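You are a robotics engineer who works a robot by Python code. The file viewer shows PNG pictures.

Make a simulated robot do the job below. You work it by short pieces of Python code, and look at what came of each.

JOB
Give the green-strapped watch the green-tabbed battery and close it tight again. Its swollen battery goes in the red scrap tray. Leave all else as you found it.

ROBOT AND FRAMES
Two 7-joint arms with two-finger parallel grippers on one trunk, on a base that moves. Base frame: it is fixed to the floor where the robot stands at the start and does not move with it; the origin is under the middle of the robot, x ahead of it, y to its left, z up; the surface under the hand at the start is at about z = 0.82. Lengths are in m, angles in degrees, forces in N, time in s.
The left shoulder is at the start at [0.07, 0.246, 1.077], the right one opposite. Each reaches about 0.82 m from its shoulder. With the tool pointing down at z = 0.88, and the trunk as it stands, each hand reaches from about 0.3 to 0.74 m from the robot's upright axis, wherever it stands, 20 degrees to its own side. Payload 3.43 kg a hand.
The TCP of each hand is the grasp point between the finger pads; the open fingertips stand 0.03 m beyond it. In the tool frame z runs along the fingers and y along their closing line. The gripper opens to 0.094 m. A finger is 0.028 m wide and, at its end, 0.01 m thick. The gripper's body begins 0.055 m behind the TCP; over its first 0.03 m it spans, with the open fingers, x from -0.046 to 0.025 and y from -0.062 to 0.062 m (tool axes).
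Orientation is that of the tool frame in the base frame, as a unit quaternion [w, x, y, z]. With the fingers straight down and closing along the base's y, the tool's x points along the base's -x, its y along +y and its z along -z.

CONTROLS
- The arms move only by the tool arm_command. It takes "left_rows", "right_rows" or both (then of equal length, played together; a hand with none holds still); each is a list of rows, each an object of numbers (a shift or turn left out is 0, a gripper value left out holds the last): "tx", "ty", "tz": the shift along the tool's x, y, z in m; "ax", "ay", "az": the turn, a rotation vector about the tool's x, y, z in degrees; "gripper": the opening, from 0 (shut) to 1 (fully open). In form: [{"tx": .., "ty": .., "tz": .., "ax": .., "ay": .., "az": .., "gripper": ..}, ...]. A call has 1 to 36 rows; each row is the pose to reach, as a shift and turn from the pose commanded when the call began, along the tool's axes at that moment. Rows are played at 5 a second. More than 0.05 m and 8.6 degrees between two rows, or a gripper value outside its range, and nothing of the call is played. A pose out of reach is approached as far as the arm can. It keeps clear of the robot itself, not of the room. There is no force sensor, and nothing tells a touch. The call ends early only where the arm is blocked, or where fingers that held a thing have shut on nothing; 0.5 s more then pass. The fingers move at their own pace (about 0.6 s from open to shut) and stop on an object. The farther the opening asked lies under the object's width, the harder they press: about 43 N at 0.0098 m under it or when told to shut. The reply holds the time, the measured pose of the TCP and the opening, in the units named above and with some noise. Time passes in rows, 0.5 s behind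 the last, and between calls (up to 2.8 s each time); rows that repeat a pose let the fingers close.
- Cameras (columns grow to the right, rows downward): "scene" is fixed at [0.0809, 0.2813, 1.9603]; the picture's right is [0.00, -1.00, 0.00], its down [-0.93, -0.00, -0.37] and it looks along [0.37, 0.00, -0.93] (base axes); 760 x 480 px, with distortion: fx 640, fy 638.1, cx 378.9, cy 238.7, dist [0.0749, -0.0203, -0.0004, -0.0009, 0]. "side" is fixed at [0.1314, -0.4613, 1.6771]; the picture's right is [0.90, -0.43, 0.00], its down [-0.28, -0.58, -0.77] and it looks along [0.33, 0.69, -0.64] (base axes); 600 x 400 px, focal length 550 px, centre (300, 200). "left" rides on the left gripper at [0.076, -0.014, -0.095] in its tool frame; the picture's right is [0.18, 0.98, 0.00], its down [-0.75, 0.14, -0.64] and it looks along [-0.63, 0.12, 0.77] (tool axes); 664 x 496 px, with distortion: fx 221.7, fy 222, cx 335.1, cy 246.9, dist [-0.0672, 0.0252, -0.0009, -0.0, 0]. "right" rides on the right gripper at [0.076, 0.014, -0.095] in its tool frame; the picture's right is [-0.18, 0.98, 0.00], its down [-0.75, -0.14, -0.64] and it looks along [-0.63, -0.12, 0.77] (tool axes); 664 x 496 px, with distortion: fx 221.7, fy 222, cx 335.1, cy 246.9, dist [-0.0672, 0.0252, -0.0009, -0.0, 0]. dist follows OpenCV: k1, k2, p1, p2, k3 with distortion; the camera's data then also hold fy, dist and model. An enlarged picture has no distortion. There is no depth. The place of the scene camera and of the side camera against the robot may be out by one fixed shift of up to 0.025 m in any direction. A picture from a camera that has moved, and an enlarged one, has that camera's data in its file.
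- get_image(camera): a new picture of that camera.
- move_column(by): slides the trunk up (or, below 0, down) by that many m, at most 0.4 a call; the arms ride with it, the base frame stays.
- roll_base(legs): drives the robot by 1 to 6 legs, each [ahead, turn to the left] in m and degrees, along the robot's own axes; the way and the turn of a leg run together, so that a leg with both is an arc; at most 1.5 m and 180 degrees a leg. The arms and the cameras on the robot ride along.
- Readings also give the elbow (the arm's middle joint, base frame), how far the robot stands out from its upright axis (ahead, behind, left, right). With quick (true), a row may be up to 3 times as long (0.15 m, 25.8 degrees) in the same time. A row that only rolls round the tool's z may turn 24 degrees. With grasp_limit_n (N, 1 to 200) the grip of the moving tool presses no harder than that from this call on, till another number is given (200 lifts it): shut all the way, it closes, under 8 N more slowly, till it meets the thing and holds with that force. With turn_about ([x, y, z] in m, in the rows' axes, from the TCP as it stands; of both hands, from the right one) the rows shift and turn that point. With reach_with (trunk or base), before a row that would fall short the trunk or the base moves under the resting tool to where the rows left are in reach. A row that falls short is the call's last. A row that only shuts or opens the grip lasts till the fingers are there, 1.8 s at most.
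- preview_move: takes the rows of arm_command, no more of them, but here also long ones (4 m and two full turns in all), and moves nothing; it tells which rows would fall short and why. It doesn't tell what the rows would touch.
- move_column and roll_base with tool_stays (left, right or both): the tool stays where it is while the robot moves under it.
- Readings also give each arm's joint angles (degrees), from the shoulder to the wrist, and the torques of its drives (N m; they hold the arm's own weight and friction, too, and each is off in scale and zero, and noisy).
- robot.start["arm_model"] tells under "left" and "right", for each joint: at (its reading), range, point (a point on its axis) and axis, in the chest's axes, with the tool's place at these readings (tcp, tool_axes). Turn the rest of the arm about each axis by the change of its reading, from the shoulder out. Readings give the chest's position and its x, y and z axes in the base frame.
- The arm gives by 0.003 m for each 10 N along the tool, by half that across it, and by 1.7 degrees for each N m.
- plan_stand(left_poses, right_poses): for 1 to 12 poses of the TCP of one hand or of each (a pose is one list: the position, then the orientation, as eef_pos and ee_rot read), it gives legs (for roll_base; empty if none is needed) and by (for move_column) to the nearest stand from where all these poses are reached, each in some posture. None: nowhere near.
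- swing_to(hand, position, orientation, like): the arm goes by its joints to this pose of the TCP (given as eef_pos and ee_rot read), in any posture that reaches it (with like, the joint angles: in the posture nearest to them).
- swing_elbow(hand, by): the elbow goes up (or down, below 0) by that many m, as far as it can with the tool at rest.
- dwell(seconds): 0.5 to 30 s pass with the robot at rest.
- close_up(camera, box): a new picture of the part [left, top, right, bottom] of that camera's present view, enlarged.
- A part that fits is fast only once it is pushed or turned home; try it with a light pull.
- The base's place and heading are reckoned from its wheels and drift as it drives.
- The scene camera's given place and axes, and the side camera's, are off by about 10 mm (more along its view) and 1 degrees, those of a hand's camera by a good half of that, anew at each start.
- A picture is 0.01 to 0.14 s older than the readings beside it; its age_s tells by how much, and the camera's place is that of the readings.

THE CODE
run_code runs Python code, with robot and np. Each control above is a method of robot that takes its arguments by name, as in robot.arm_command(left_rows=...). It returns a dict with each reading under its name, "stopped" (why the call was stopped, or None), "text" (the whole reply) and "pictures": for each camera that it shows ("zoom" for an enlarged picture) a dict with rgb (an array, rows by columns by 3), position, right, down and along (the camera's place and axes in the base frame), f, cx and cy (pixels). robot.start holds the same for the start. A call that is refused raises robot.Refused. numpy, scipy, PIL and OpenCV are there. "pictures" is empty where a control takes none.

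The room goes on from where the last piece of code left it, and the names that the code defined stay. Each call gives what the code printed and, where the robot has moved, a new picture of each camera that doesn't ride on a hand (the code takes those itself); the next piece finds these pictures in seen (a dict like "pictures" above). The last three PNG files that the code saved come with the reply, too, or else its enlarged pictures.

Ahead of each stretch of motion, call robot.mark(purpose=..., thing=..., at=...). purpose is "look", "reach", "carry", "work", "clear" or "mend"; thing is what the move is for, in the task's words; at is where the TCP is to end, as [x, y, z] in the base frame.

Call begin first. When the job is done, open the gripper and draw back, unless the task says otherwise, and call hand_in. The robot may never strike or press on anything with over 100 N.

Request:
begin()

```text
The code runs in /workdir/runs/start0.
clock: 0.0
left_eef_pos: [0.3907, 0.4375, 0.9954]
left_ee_rot: [0.0, 0.0, 1.0, 0.0]
left_finger_gap: 0.0942
left_joint angles: [160.6, -8.7, -39.7, 114.6, 41.0, -67.4, -30.7]
left_joint torques: [8.74, -2.89, -2.61, -6.11, 0.02, 0.0, 0.08]
left_elbow: [0.1894, 0.2198, 1.3438]
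right_eef_pos: [0.4876, 0.0886, 1.0018]
right_ee_rot: [-0.001, 0.0, 1.0, 0.0]
right_finger_gap: 0.094
right_joint angles: [101.2, -0.5, 95.3, 69.3, 56.6, 122.3, -151.2]
right_joint torques: [15.56, 1.43, 7.56, -2.22, -0.05, -0.08, -0.29]
right_elbow: [0.3546, -0.2134, 1.1344]
trunk travel left (down, up): [-0.657, 0.183]
robot x, y, heading: [0.0015, 0.0029, -0.1]
stands out: [0.545, 0.272, 0.5, 0.309]
chest position: [-0.0002, 0.0, 1.0771]
chest axes: [[1.0, 0.0, -0.0001], [0.0, 1.0, -0.0001], [0.0001, 0.0001, 1.0]]
at 0 s; pictures: scene, side
```

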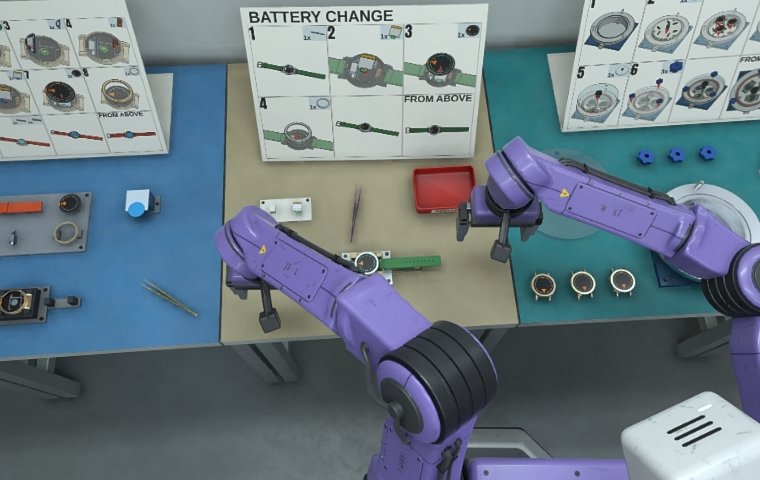

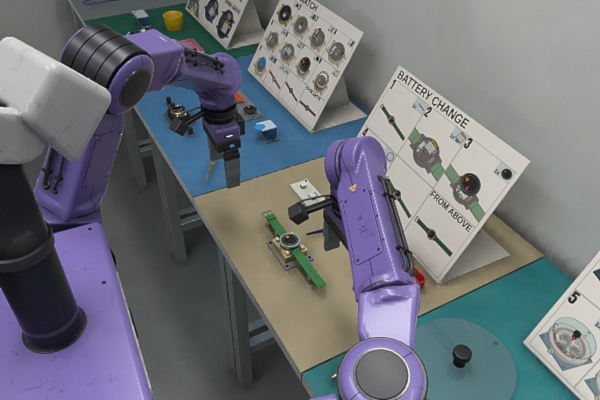

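```python
from PIL import Image
def save(p,name):
    Image.fromarray(p['rgb']).save(name)
print(robot.start.keys())
print(robot.start['arm_model'])
r=robot.close_up(camera='scene',box=[235,0,495,165]); save(r['pictures']['zoom'],'a.png'); print({k:v for k,v in r['pictures']['zoom'].items() if k!='rgb'}, r['pictures']['zoom']['rgb'].shape)
r=robot.close_up(camera='scene',box=[325,225,450,305]); save(r['pictures']['zoom'],'b.png')
r=robot.close_up(camera='side',box=[240,200,345,295]); save(r['pictures']['zoom'],'c.png')
```

```text
dict_keys(['stopped', 'text', 'clock', 'left_eef_pos', 'left_ee_rot', 'left_finger_gap', 'left_joint angles', 'left_joint torques', 'left_elbow', 'right_eef_pos', 'right_ee_rot', 'right_finger_gap', 'right_joint angles', 'right_joint torques', 'right_elbow', 'trunk travel left (down, up)', 'robot x, y, heading', 'stands out', 'chest position', 'chest axes', 'pictures', 'arm_model'])
{'left': {'at': [160.61, -8.73, -39.75, 114.63, 40.98, -67.43, -30.73], 'range': [[-66.0, 170.0], [-23.0, 147.0], [-147.0, 147.0], [2.0, 144.0], [-164.0, 164.0], [-164.0, 164.0], [-172.0, 172.0]], 'point': [[0.0698, 0.1769, 0.0001], [0.0698, 0.2461, 0.0001], [0.0983, 0.2329, 0.0811], [0.1873, 0.2209, 0.2652], [0.2646, 0.2929, 0.2308], [0.3901, 0.4379, 0.1086], [0.3902, 0.4379, 0.0536]], 'axis': [[0.0, -1.0, -0.0001], [-0.9433, 0.0, 0.3319], [-0.3281, 0.1519, -0.9324], [-0.5644, 0.7599, 0.3224], [-0.5519, -0.6378, 0.5373], [0.4416, -0.7447, 0.5005], [-0.001, -0.0002, 1.0]], 'slides': [False, False, False, False, False, False, False], 'tcp': [0.3903, 0.438, -0.0814], 'tool_axes': [[-1.0, 0.0006, -0.001], [0.0006, 1.0, 0.0002], [0.001, 0.0002, -1.0]]}, 'right': {'at': [101.24, -0.51, 95.25, 69.34, 56.64, 122.32, -151.17], 'range': [[-66.0, 170.0], [-23.0, 147.0], [-147.0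, 147.0], [2.0, 144.0], [-164.0, 164.0], [-164.0, 164.0], [-172.0, 172.0]], 'point': [[0.0698, -0.1772, 0.0001], [0.0698, -0.2464, 0.0], [0.155, -0.2457, 0.017], [0.353, -0.2143, 0.0592], [0.4149, -0.1245, 0.0799], [0.488, 0.0882, 0.1143], [0.4879, 0.0882, 0.0593]], 'axis': [[0.0, -1.0, -0.0001], [0.1951, 0.0001, -0.9808], [0.9807, 0.0088, 0.1951], [-0.1935, -0.0917, 0.9768], [0.3212, 0.9348, 0.1514], [-0.4176, 0.7594, -0.499], [-0.001, 0.0011, -1.0]], 'slides': [False, False, False, False, False, False, False], 'tcp': [0.4878, 0.0884, -0.0757], 'tool_axes': [[-1.0, 0.0004, 0.001], [0.0004, 1.0, 0.0011], [-0.001, 0.0011, -1.0]]}}
{'position': array([0.0809, 0.2813, 1.9603]), 'right': array([ 0.0029, -1.    ,  0.    ]), 'down': array([-0.929 , -0.0026, -0.37  ]), 'along': array([ 0.37  ,  0.0011, -0.929 ]), 'f': 1875.6, 'cx': 420.0, 'cy': 694.3, 'age_s': 0.099} (479, 760, 3)
at 0 s; pictures: a.png, b.png, c.png
```

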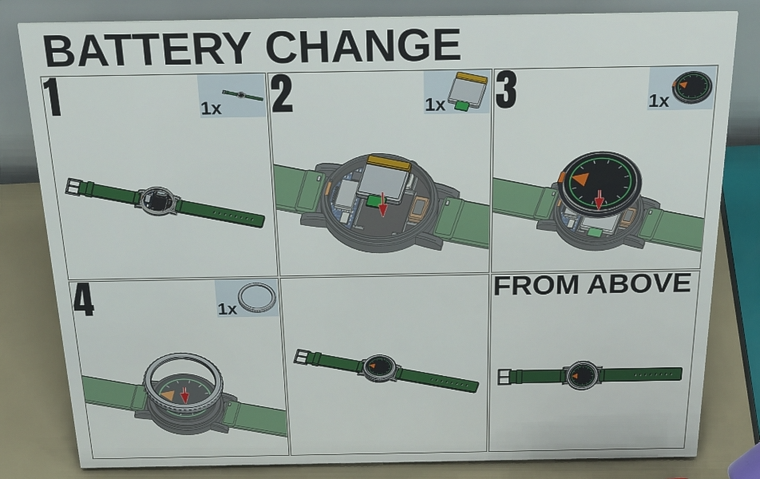

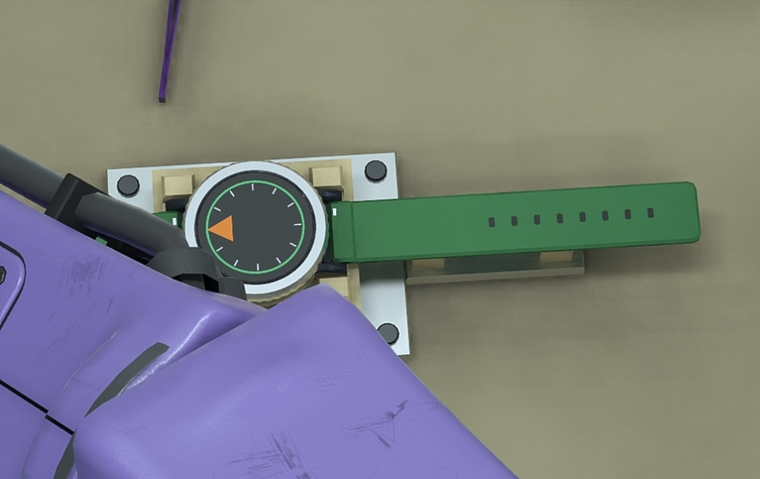

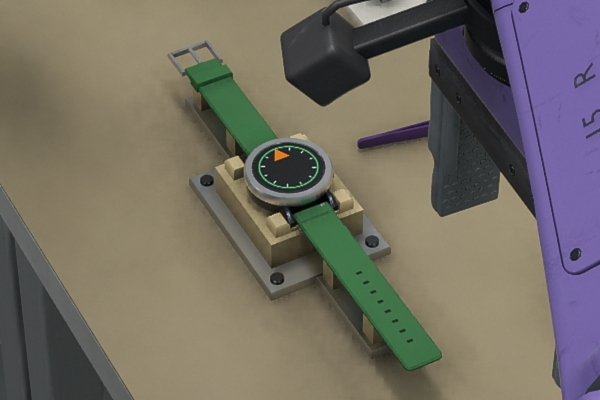

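```python
r=robot.close_up(camera='scene',box=[325,20,405,95]); save(r['pictures']['zoom'],'a.png')
r=robot.close_up(camera='scene',box=[402,20,482,95]); save(r['pictures']['zoom'],'b.png')
r=robot.close_up(camera='scene',box=[255,92,335,162]); save(r['pictures']['zoom'],'c.png')
```

```text
at 0 s; pictures: a.png, b.png, c.png
```

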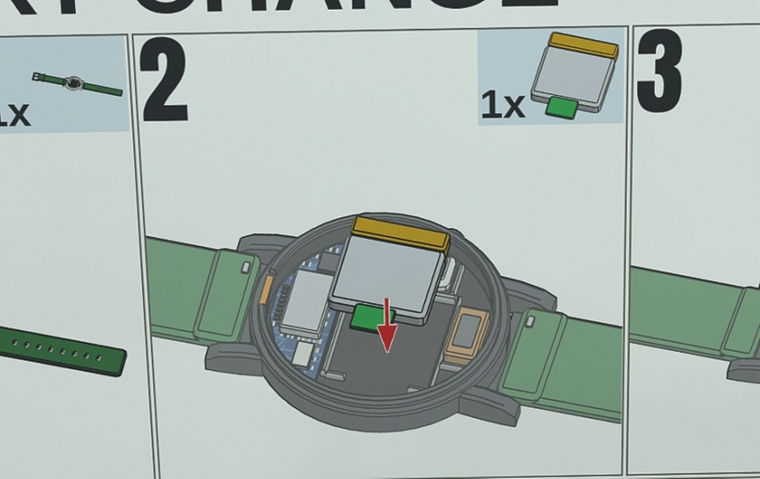

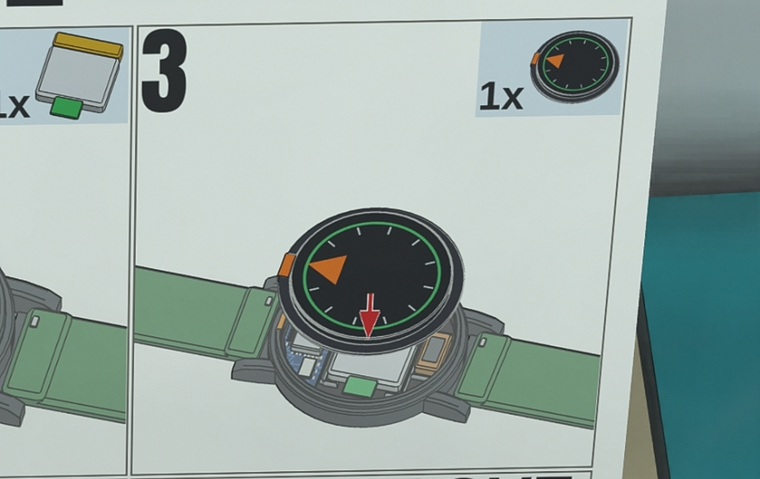

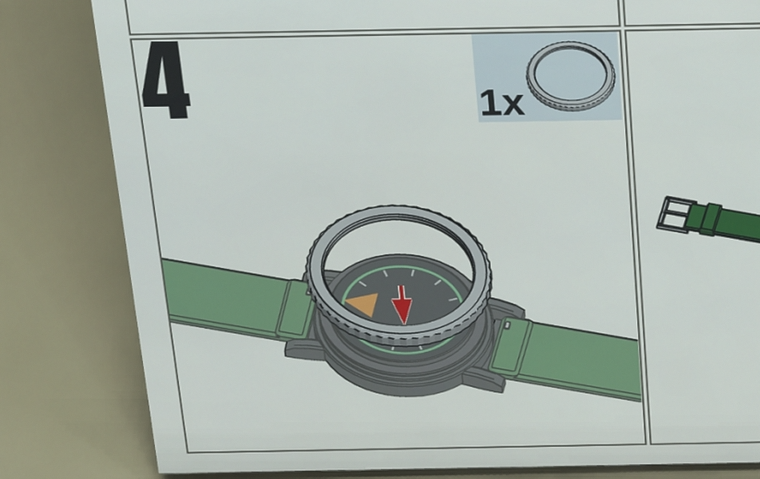

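```python
r=robot.close_up(camera='scene',box=[250,185,330,235]); save(r['pictures']['zoom'],'a.png')
r=robot.close_up(camera='scene',box=[330,155,490,255]); save(r['pictures']['zoom'],'b.png')
r=robot.close_up(camera='side',box=[275,168,335,218]); save(r['pictures']['zoom'],'c.png')
```

```text
at 0 s; pictures: a.png, b.png, c.png
```

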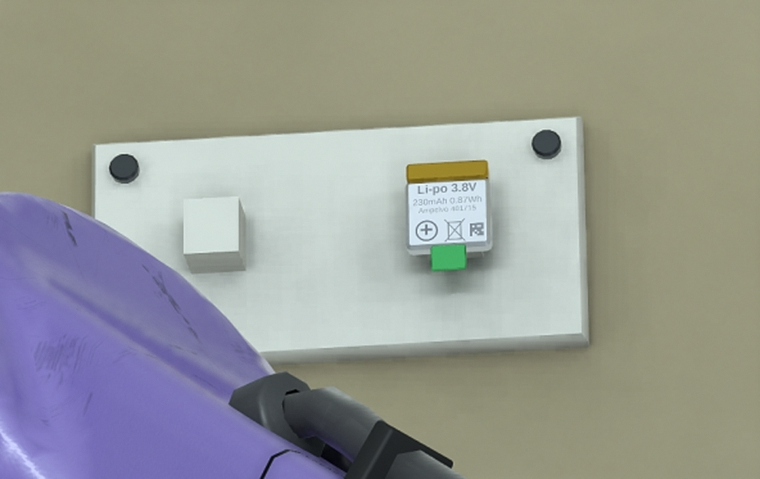

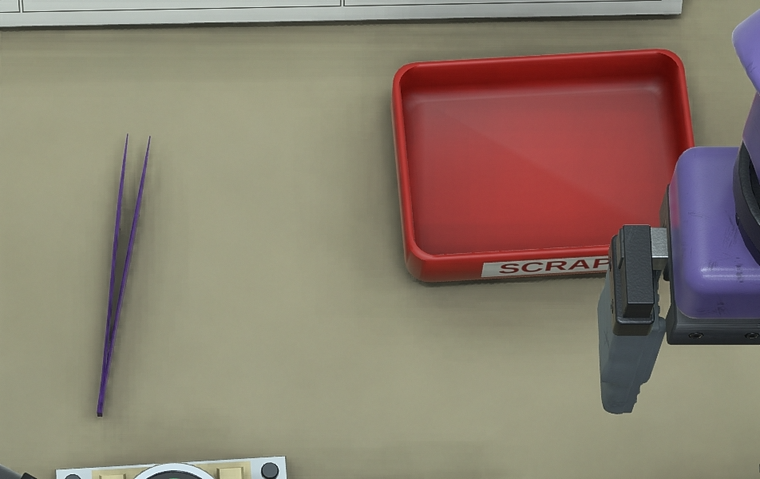

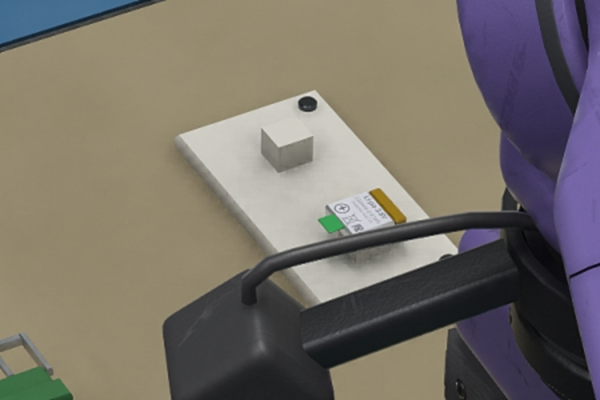

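```python
r=robot.get_image(camera='left'); save(r['pictures']['left'],'a.png'); L0=r['pictures']['left']; print({k:v for k,v in L0.items() if k!='rgb'})
r=robot.get_image(camera='right'); save(r['pictures']['right'],'b.png'); R0=r['pictures']['right']; print({k:v for k,v in R0.items() if k!='rgb'})
r=robot.close_up(camera='side',box=[265,222,320,268]); save(r['pictures']['zoom'],'c.png')
```

```text
{'position': array([0.3137, 0.4235, 1.0898]), 'right': array([-1.838e-01,  9.829e-01,  9.000e-04]), 'down': array([0.7531, 0.1403, 0.6427]), 'along': array([ 0.6316,  0.1189, -0.7661]), 'f': 221.7, 'cx': 335.1, 'cy': 246.9, 'fy': 222.0, 'dist': array([-0.0672,  0.0252, -0.0009, -0.    ,  0.    ]), 'model': 'radial', 'age_s': 0.036}
{'position': array([0.4127, 0.1039, 1.0968]), 'right': array([1.857e-01, 9.826e-01, 2.000e-04]), 'down': array([ 0.7543, -0.1427,  0.6408]), 'along': array([ 0.6297, -0.1188, -0.7677]), 'f': 221.7, 'cx': 335.1, 'cy': 246.9, 'fy': 222.0, 'dist': array([-0.0672,  0.0252, -0.0009, -0.    ,  0.    ]), 'model': 'radial', 'age_s': 0.037}
at 0 s; pictures: a.png, b.png, c.png
```

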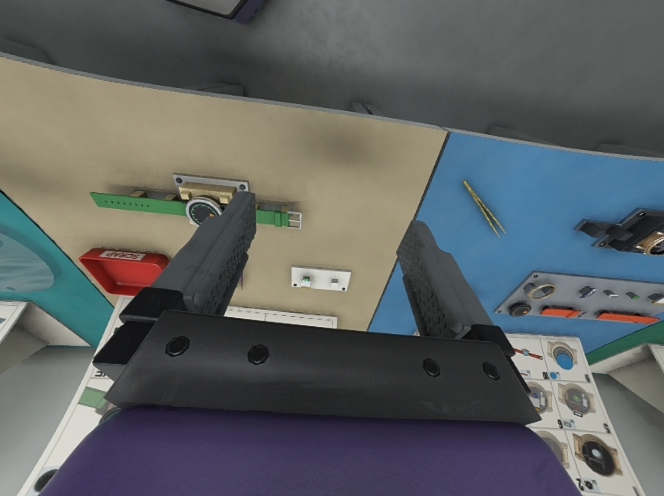

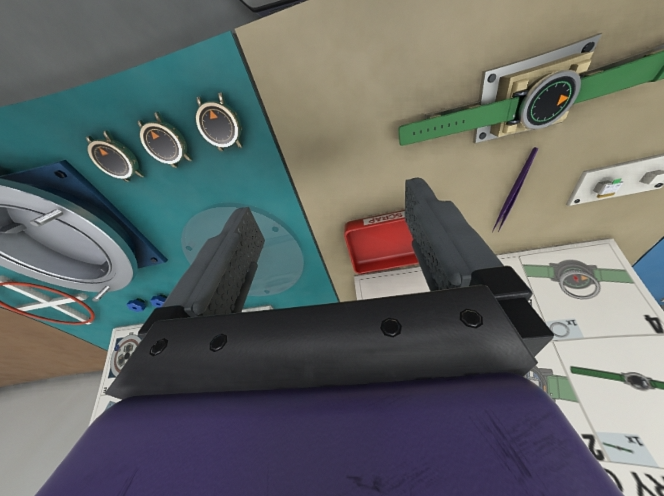

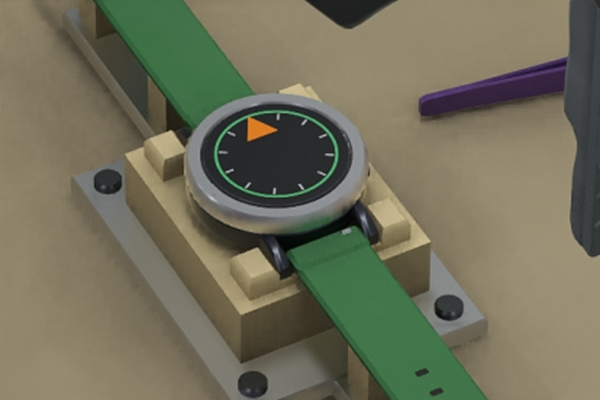

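```python
r=robot.close_up(camera='right',box=[485,45,605,145]); Zr=r['pictures']['zoom']; save(Zr,'a.png'); print({k:v for k,v in Zr.items() if k!='rgb'},Zr['rgb'].shape)
r=robot.close_up(camera='left',box=[155,160,270,245]); Zl=r['pictures']['zoom']; save(Zl,'b.png'); print({k:v for k,v in Zl.items() if k!='rgb'},Zl['rgb'].shape)
r=robot.close_up(camera='scene',box=[270,55,310,82]); save(r['pictures']['zoom'],'c.png')
print(r['text'])
```

```text
{'position': array([0.4127, 0.1039, 1.0968]), 'right': array([1.857e-01, 9.826e-01, 2.000e-04]), 'down': array([ 0.7543, -0.1427,  0.6408]), 'along': array([ 0.6297, -0.1188, -0.7677]), 'f': 1050.6, 'cx': -700.5, 'cy': 996.7, 'age_s': 0.037} (498, 664, 3)
{'position': array([0.3137, 0.4235, 1.0898]), 'right': array([-1.838e-01,  9.829e-01,  9.000e-04]), 'down': array([0.7531, 0.1403, 0.6427]), 'along': array([ 0.6316,  0.1189, -0.7661]), 'f': 1206.9, 'cx': 1020.2, 'cy': 499.3, 'age_s': 0.036} (498, 664, 3)
15.82 times; it has an f, cx and cy of its own
at 0 s; pictures: a.png, b.png, c.png
```

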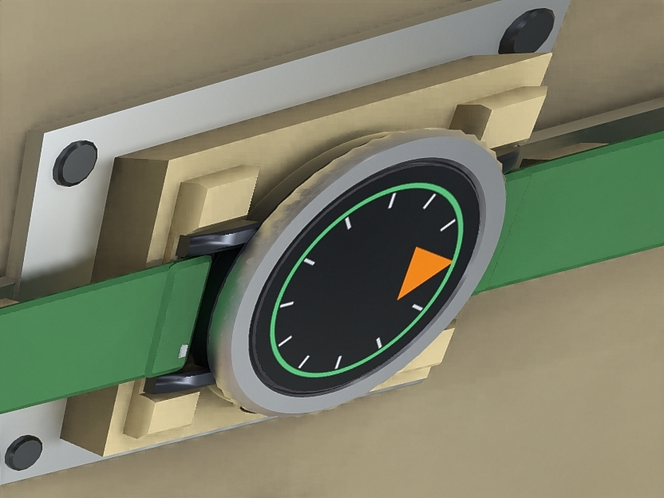

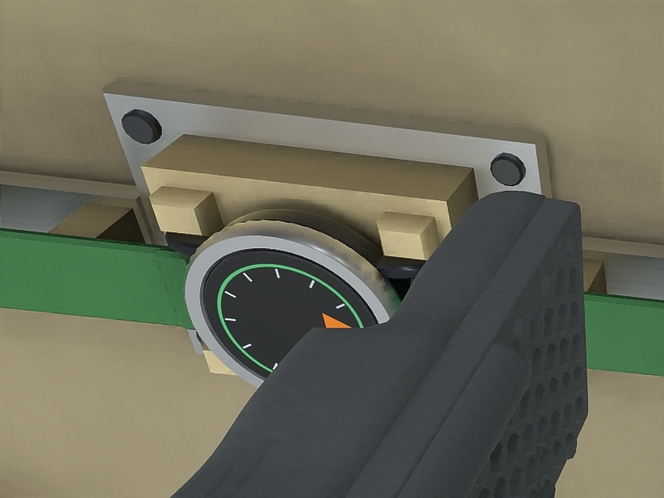

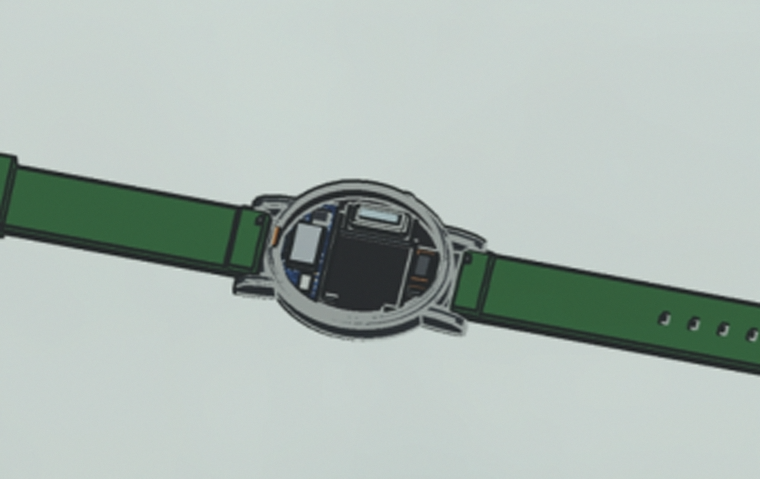

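```python
import cv2, pickle
from scipy.spatial.transform import Rotation as Rot
from scipy.optimize import least_squares
V={}
def zoom(cam,box,name,fn=None):
    r=robot.close_up(camera=cam,box=[float(b) for b in box]); p=r['pictures']['zoom']; p['cam']=cam; V[name]=p
    if fn: save(p,fn)
    return p
def ray(p,u,v):
    if 'dist' in p:
        K=np.array([[p['f'],0,p['cx']],[0,p.get('fy',p['f']),p['cy']],[0,0,1]])
        x,y=cv2.undistortPoints(np.array([[[u,v]]],float),K,np.array(p['dist']))[0,0]
    else:
        x,y=(u-p['cx'])/p['f'],(v-p['cy'])/p['f']
    d=x*p['right']+y*p['down']+p['along']; return np.array(p['position']),d/np.linalg.norm(d)
def onz(p,u,v,z):
    o,d=ray(p,u,v); return o+d*(z-o[2])/d[2]
def tri(obs):
    A=np.zeros((3,3));b=np.zeros(3);rs=[ray(*o) for o in obs]
    for o,d in rs:
        M=np.eye(3)-np.outer(d,d);A+=M;b+=M@o
    X=np.linalg.solve(A,b)
    return X,[round(1000*np.linalg.norm(np.cross(X-o,d)),2) for o,d in rs]
zoom('scene',[320,222,446,302],'sc_w','a.png')
zoom('side',[240,215,340,282],'si_w','b.png')
zoom('right',[470,25,610,150],'r_w','c.png')
V['l_w']=Zl; Zl['cam']='left'; V['r_w0']=Zr; Zr['cam']='right'
```

```text
at 0 s; pictures: a.png, b.png, c.png
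```

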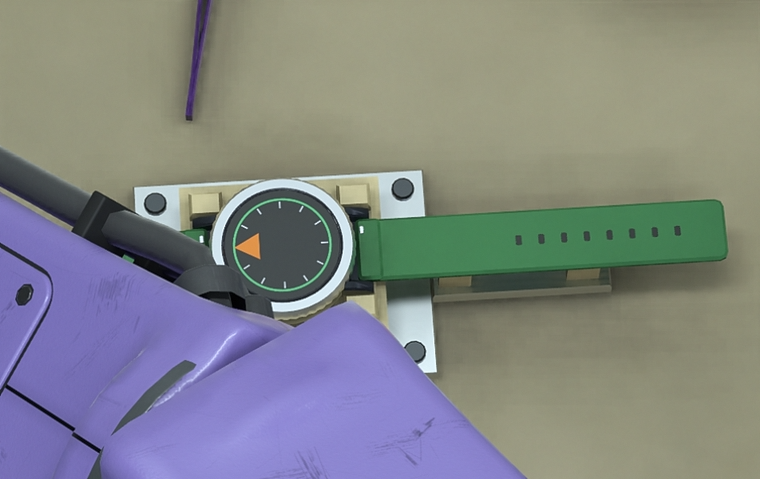

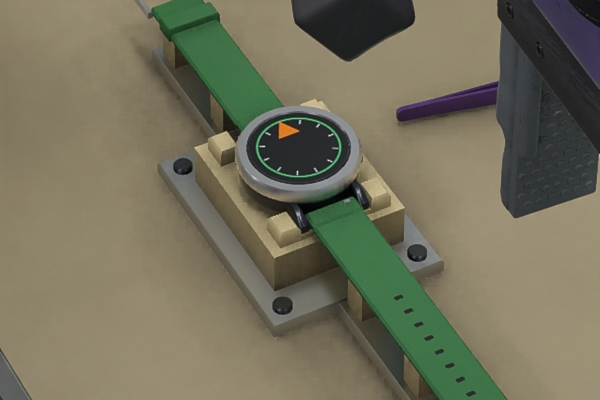

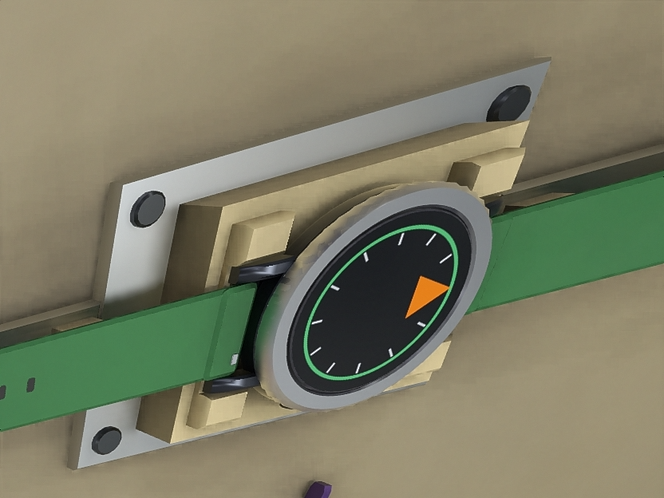

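```python
zoom('scene',[250,170,376,250],'sc_b','a.png')
zoom('left',[270,240,380,322],'l_b','b.png')
zoom('right',[555,135,664,217],'r_b','c.png')
zoom('side',[270,165,370,232],'si_b')
```

```text
at 0 s; pictures: a.png, b.png, c.png
```

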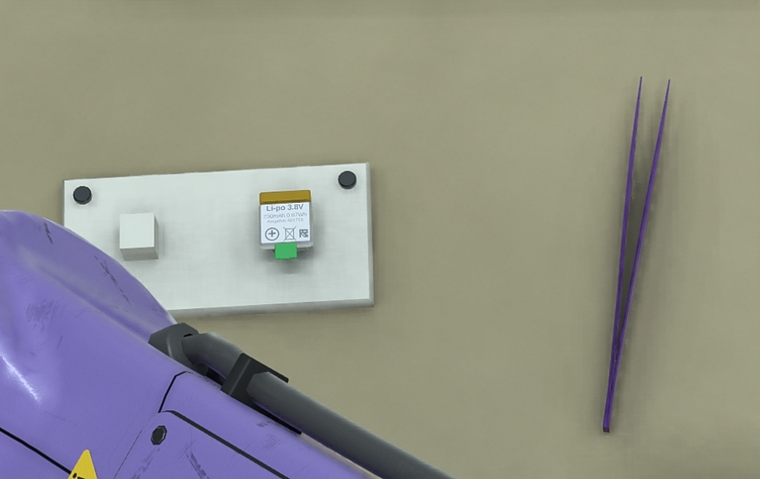

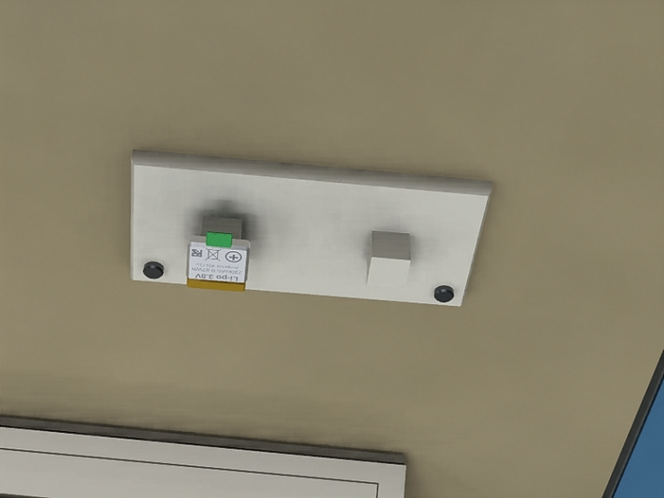

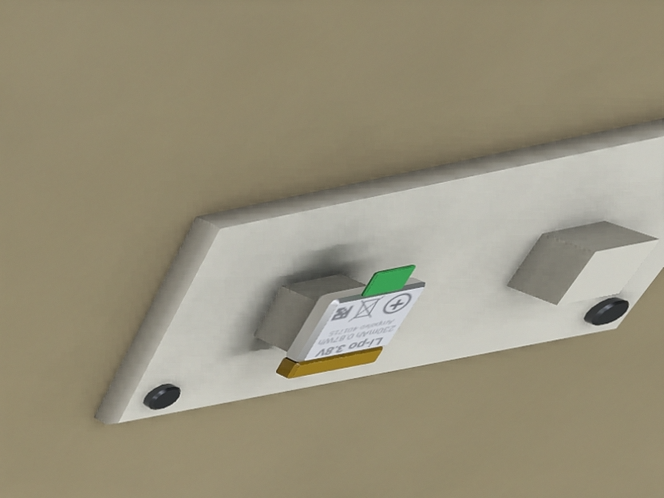

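```python
pts={
 'boltNR':[('sc_w',415,350),('si_w',282,303),('r_w',150,210),('l_w',141,127)],
 'boltFR':[('sc_w',403,187),('si_w',417,250),('r_w',108,441)],
 'boltNL':[('si_w',182,164),('r_w',512,105),('l_w',507,171)],
 'tri_tip':[('sc_w',235,247),('si_w',278,121),('r_w',450,288)],
 'tri_near':[('sc_w',260,260),('si_w',280,140),('r_w',421,276),('l_w',323,313)],
 'tri_far':[('sc_w',258,233),('si_w',299,131),('r_w',405,319)],
 'sboltR':[('sc_b',347,179),('l_b',153,271),('r_b',163,397)],
 'sboltL':[('sc_b',82,194),('l_b',443,295),('r_b',608,312)],
}
for k,o in pts.items():
    print(k,tri([(V[n],u,v) for n,u,v in o]))
    oo=[(V[n],u,v) for n,u,v in o if n[0] in 'lr']
    if len(oo)==2: print('   hands',tri(oo))
zoom('side',[190,125,290,192],'si_lf','a.png')
zoom('scene',[440,185,566,265],'sc_rf','b.png')
save(V['si_b'],'c.png')
```

```text
boltNR (array([0.44778618, 0.25946295, 0.83930147]), [np.float64(5.56), np.float64(4.56), np.float64(8.46), np.float64(3.87)])
   hands (array([0.45084774, 0.25391837, 0.83484955]), [np.float64(3.48), np.float64(3.48)])
boltFR (array([0.50219574, 0.26522219, 0.83302922]), [np.float64(2.95), np.float64(6.57), np.float64(7.96)])
boltNL (array([0.44389615, 0.33376533, 0.84116218]), [np.float64(6.55), np.float64(7.97), np.float64(2.99)])
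   hands (array([0.44636941, 0.33140731, 0.83463678]), [np.float64(3.9), np.float64(3.9)])
tri_tip (array([0.47261105, 0.31861416, 0.86142855]), [np.float64(2.39), np.float64(7.4), np.float64(7.16)])
tri_near (array([0.46786545, 0.30648271, 0.86812735]), [np.float64(6.32), np.float64(4.75), np.float64(8.14), np.float64(4.5)])
   hands (array([0.47090097, 0.30105719, 0.86485386]), [np.float64(3.67), np.float64(3.67)])
tri_far (array([0.47750922, 0.31153223, 0.86077118]), [np.float64(2.53), np.float64(7.24), np.float64(7.07)])
sboltR (array([0.61456872, 0.41381381, 0.83326033]), [np.float64(8.31), np.float64(7.66), np.float64(5.66)])
   hands (array([0.615357  , 0.40872143, 0.83493705]), [np.float64(4.93), np.float64(4.93)])
sboltL (array([0.61036479, 0.49995967, 0.8321851 ]), [np.float64(8.61), np.float64(8.52), np.float64(4.92)])
   hands (array([0.61014514, 0.49350308, 0.83528043]), [np.float64(4.94), np.float64(4.94)])
at 0 s; pictures: a.png, b.png, c.png
```

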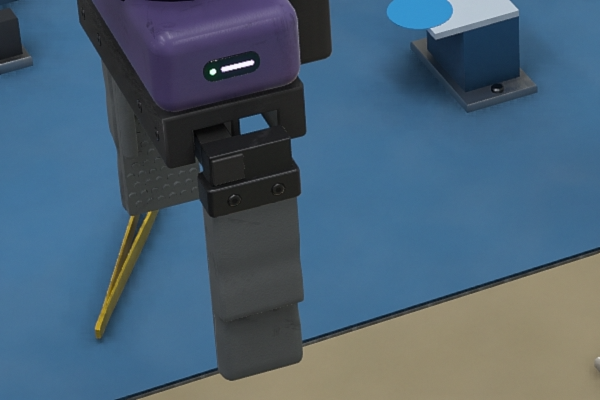

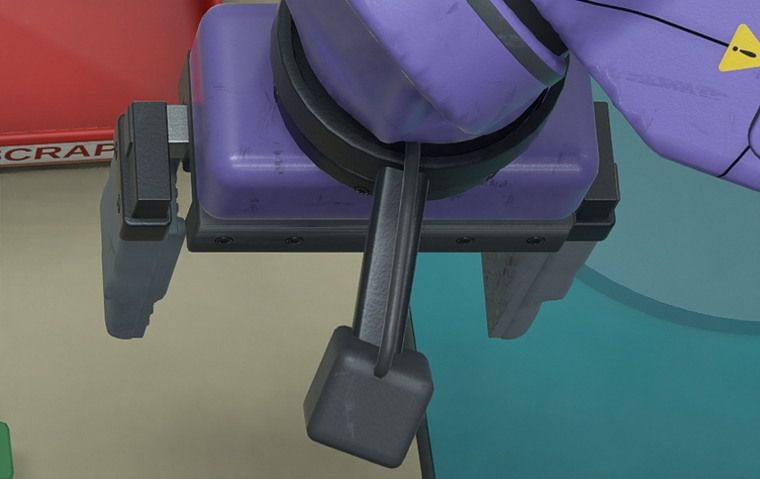

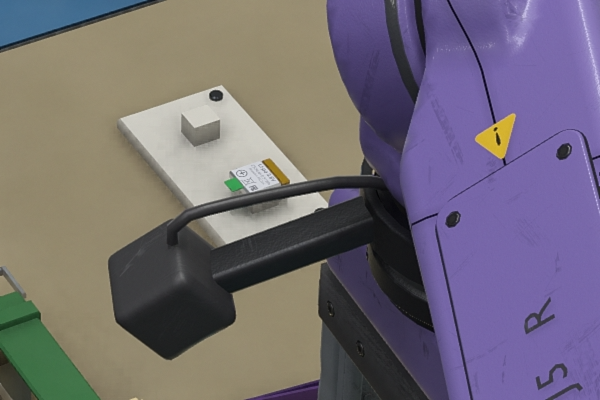

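```python
zoom('scene',[0,0,175,160],'cardL','a.png')
zoom('scene',[560,0,760,135],'cardR','b.png')
zoom('side',[245,0,370,130],'cardL2','c.png')
```

```text
at 0 s; pictures: a.png, b.png, c.png
```

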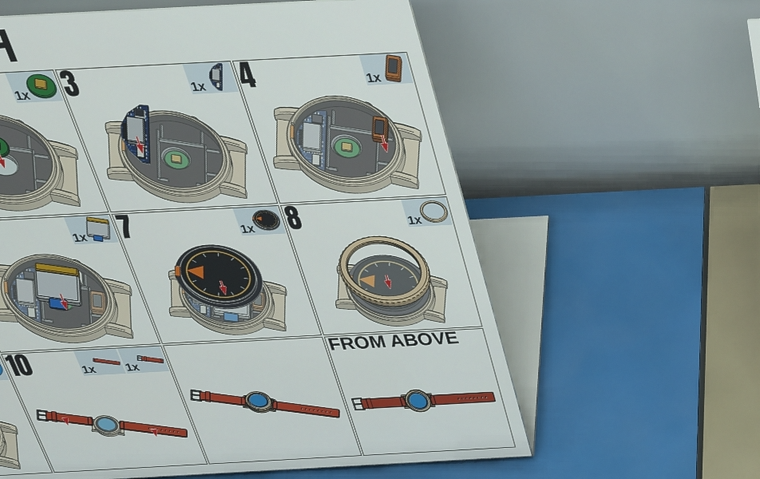

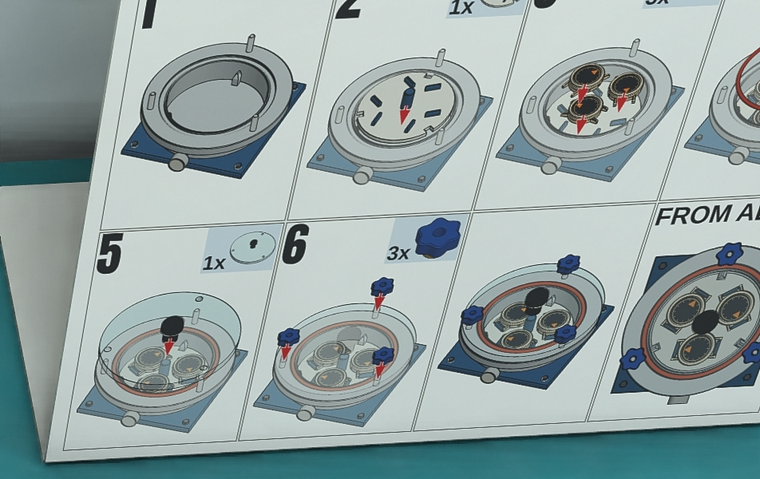

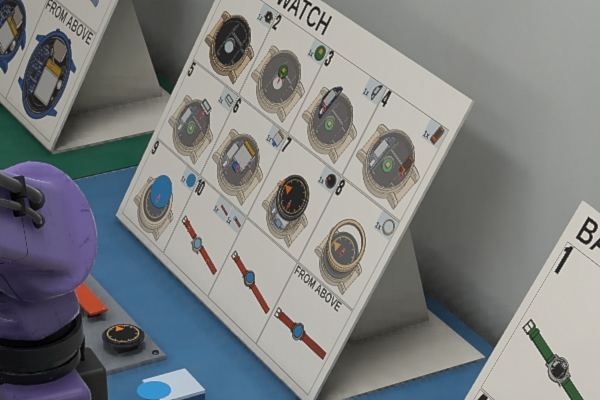

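```python
zoom('scene',[0,185,100,255],'nb1','a.png')
zoom('left',[495,265,575,325],'nb2','b.png')
zoom('scene',[0,275,90,335],'nb3','c.png')
```

```text
at 0 s; pictures: a.png, b.png, c.png
```

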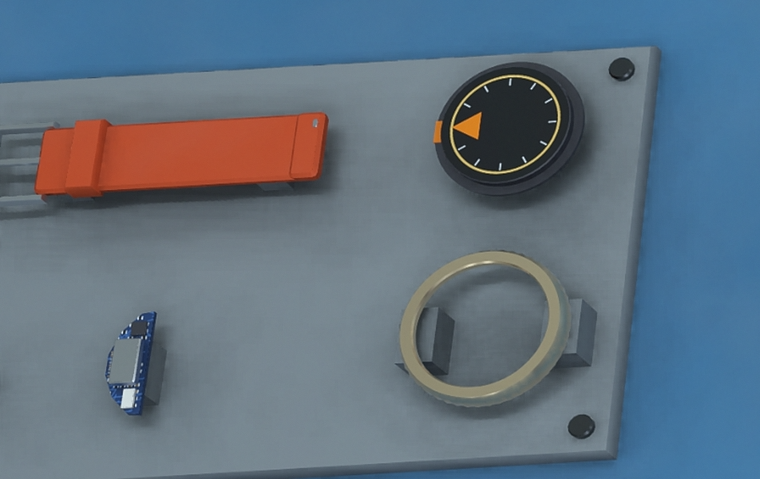

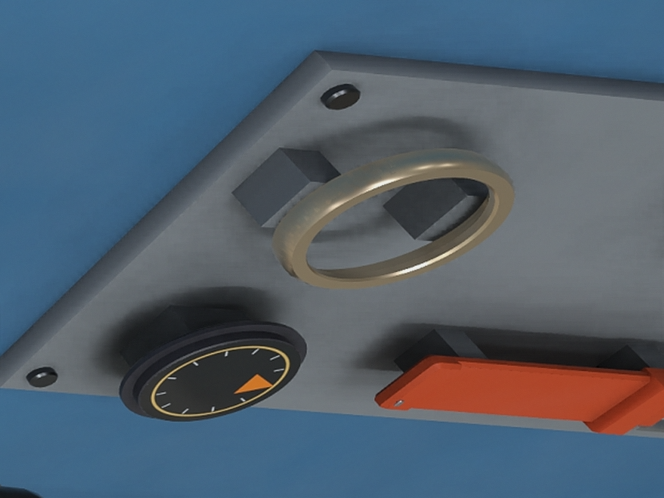

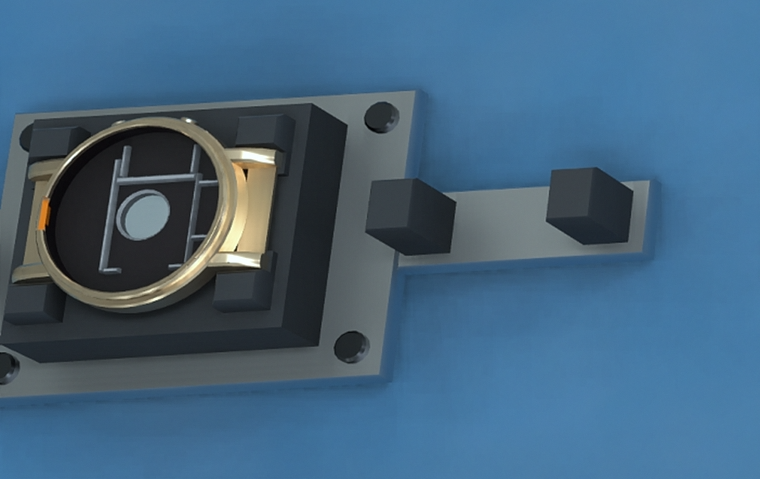

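```python
for i in range(3):
    r=robot.get_image(camera='left'); p=r['pictures']['left']; print(r.keys(), r['text'], p['position'],p['along'])
r=robot.preview_move(left_rows=[{'tx':-0.085,'ty':-0.135,'tz':0.1}]); print(r)
zoom('left',[195,175,305,257],'l_f1','a.png')
zoom('left',[370,205,480,287],'l_f2','b.png')
zoom('left',[140,170,530,400],'l_f3','c.png')
```

```text
dict_keys(['stopped', 'text', 'taken', 'pictures']) taken [0.3137 0.4235 1.0898] [ 0.6316  0.1189 -0.7661]
dict_keys(['stopped', 'text', 'taken', 'pictures']) taken [0.3137 0.4235 1.0898] [ 0.6316  0.1189 -0.7661]
dict_keys(['stopped', 'text', 'taken', 'pictures']) taken [0.3137 0.4235 1.0898] [ 0.6316  0.1189 -0.7661]
{'stopped': None, 'text': 'every row is in reach', 'every row is in reach': '', 'pictures': {}}
at 0 s; pictures: scene, side, a.png, b.png, c.png
```

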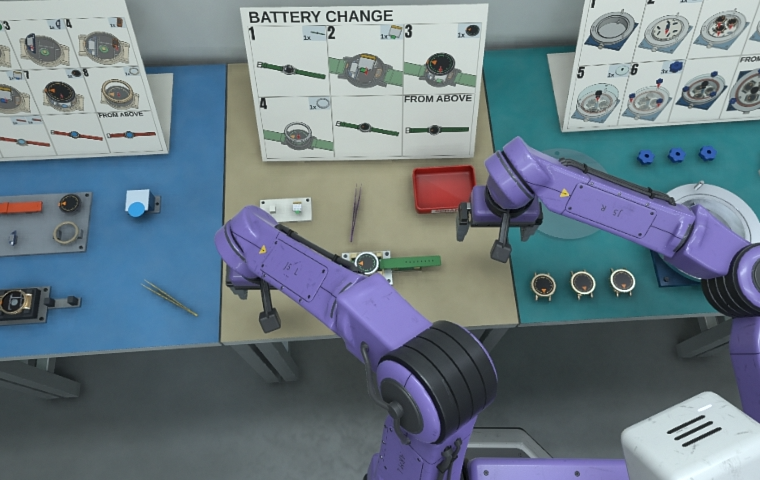

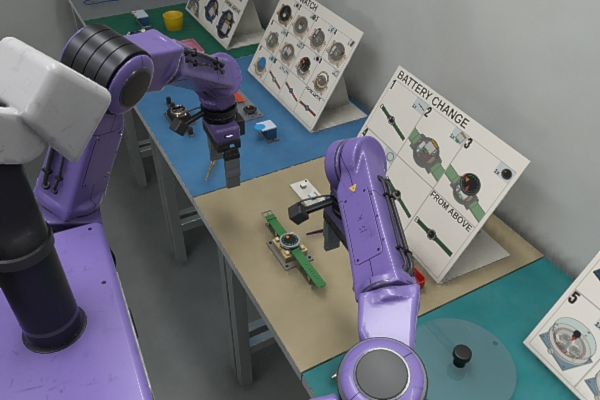

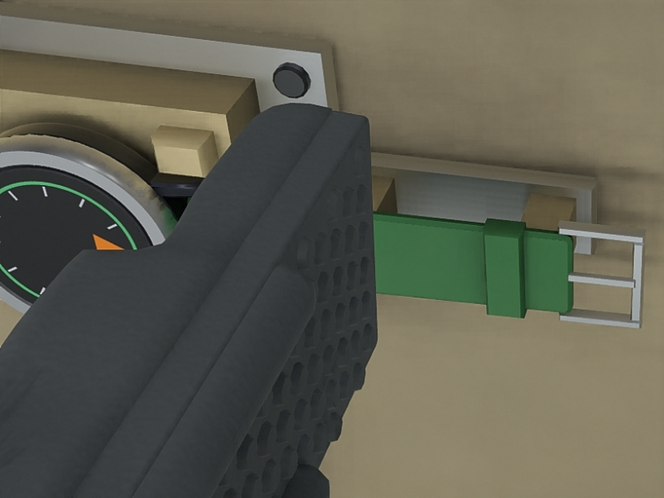

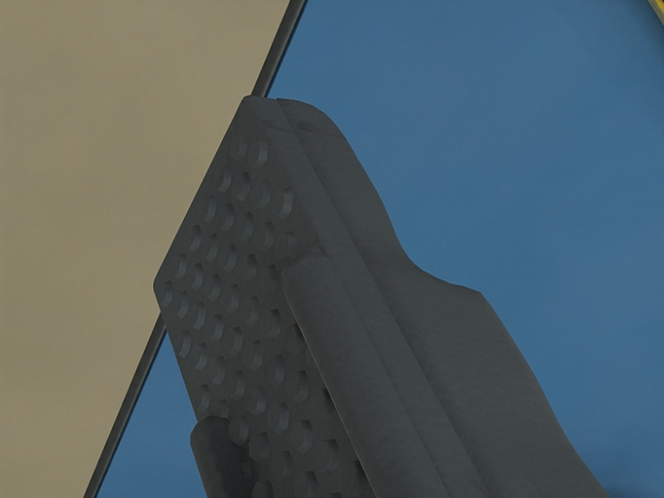

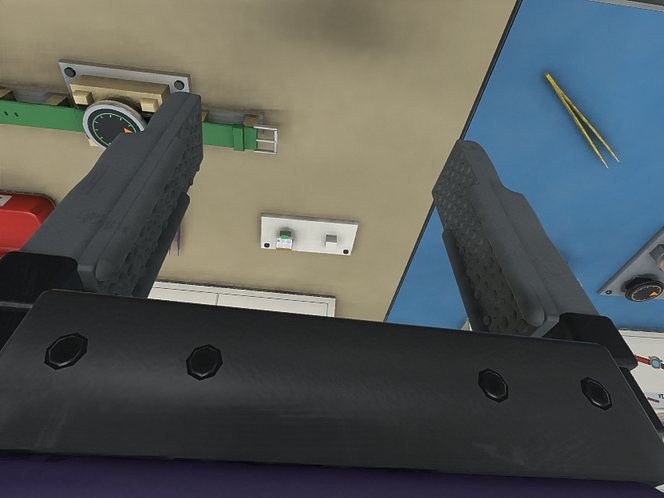

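```python
from PIL import ImageDraw
def mosaic(names,fn,cols=2,scale=1.0):
    ims=[Image.fromarray(V[n]['rgb']) if isinstance(n,str) else n for n in names]
    w=max(i.width for i in ims);h=max(i.height for i in ims)
    M=Image.new('RGB',(w*cols,h*((len(ims)+cols-1)//cols)))
    for k,i in enumerate(ims): M.paste(i,(w*(k%cols),h*(k//cols)))
    if scale!=1: M=M.resize((int(M.width*scale),int(M.height*scale)),Image.LANCZOS)
    M.save(fn)
zoom('right',[190,190,300,272],'r_f1','a.png')
zoom('right',[370,160,480,242],'r_f2','b.png')
zoom('right',[130,160,520,390],'r_f3','c.png')
```

```text
at 0 s; pictures: a.png, b.png, c.png
```

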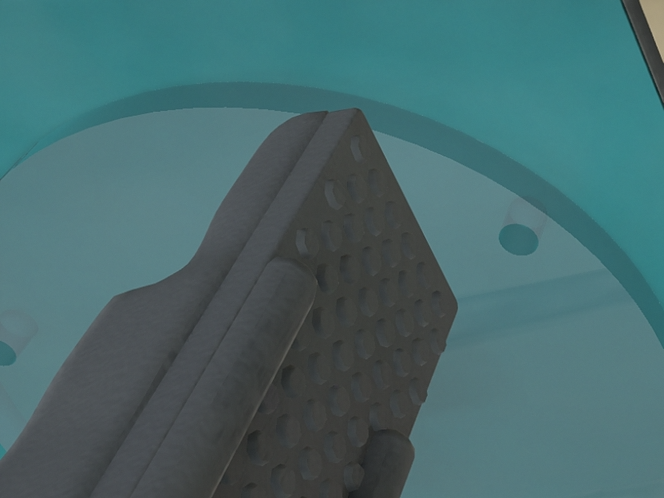

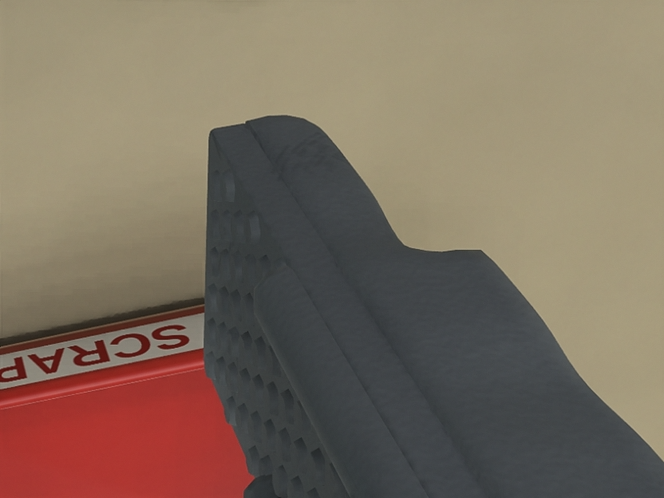

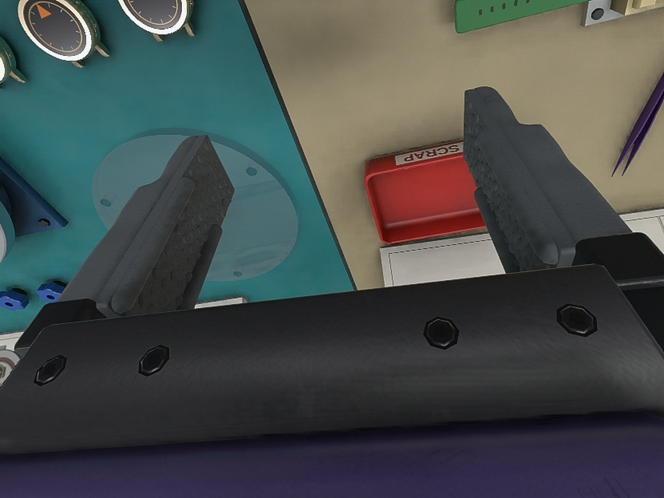

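```python
zoom('scene',[520,245,646,325],'sc_3w','a.png')
zoom('right',[75,80,255,190],'r_3w','b.png')
zoom('side',[180,85,280,152],'si_nb','c.png')
```

```text
at 0 s; pictures: a.png, b.png, c.png
```

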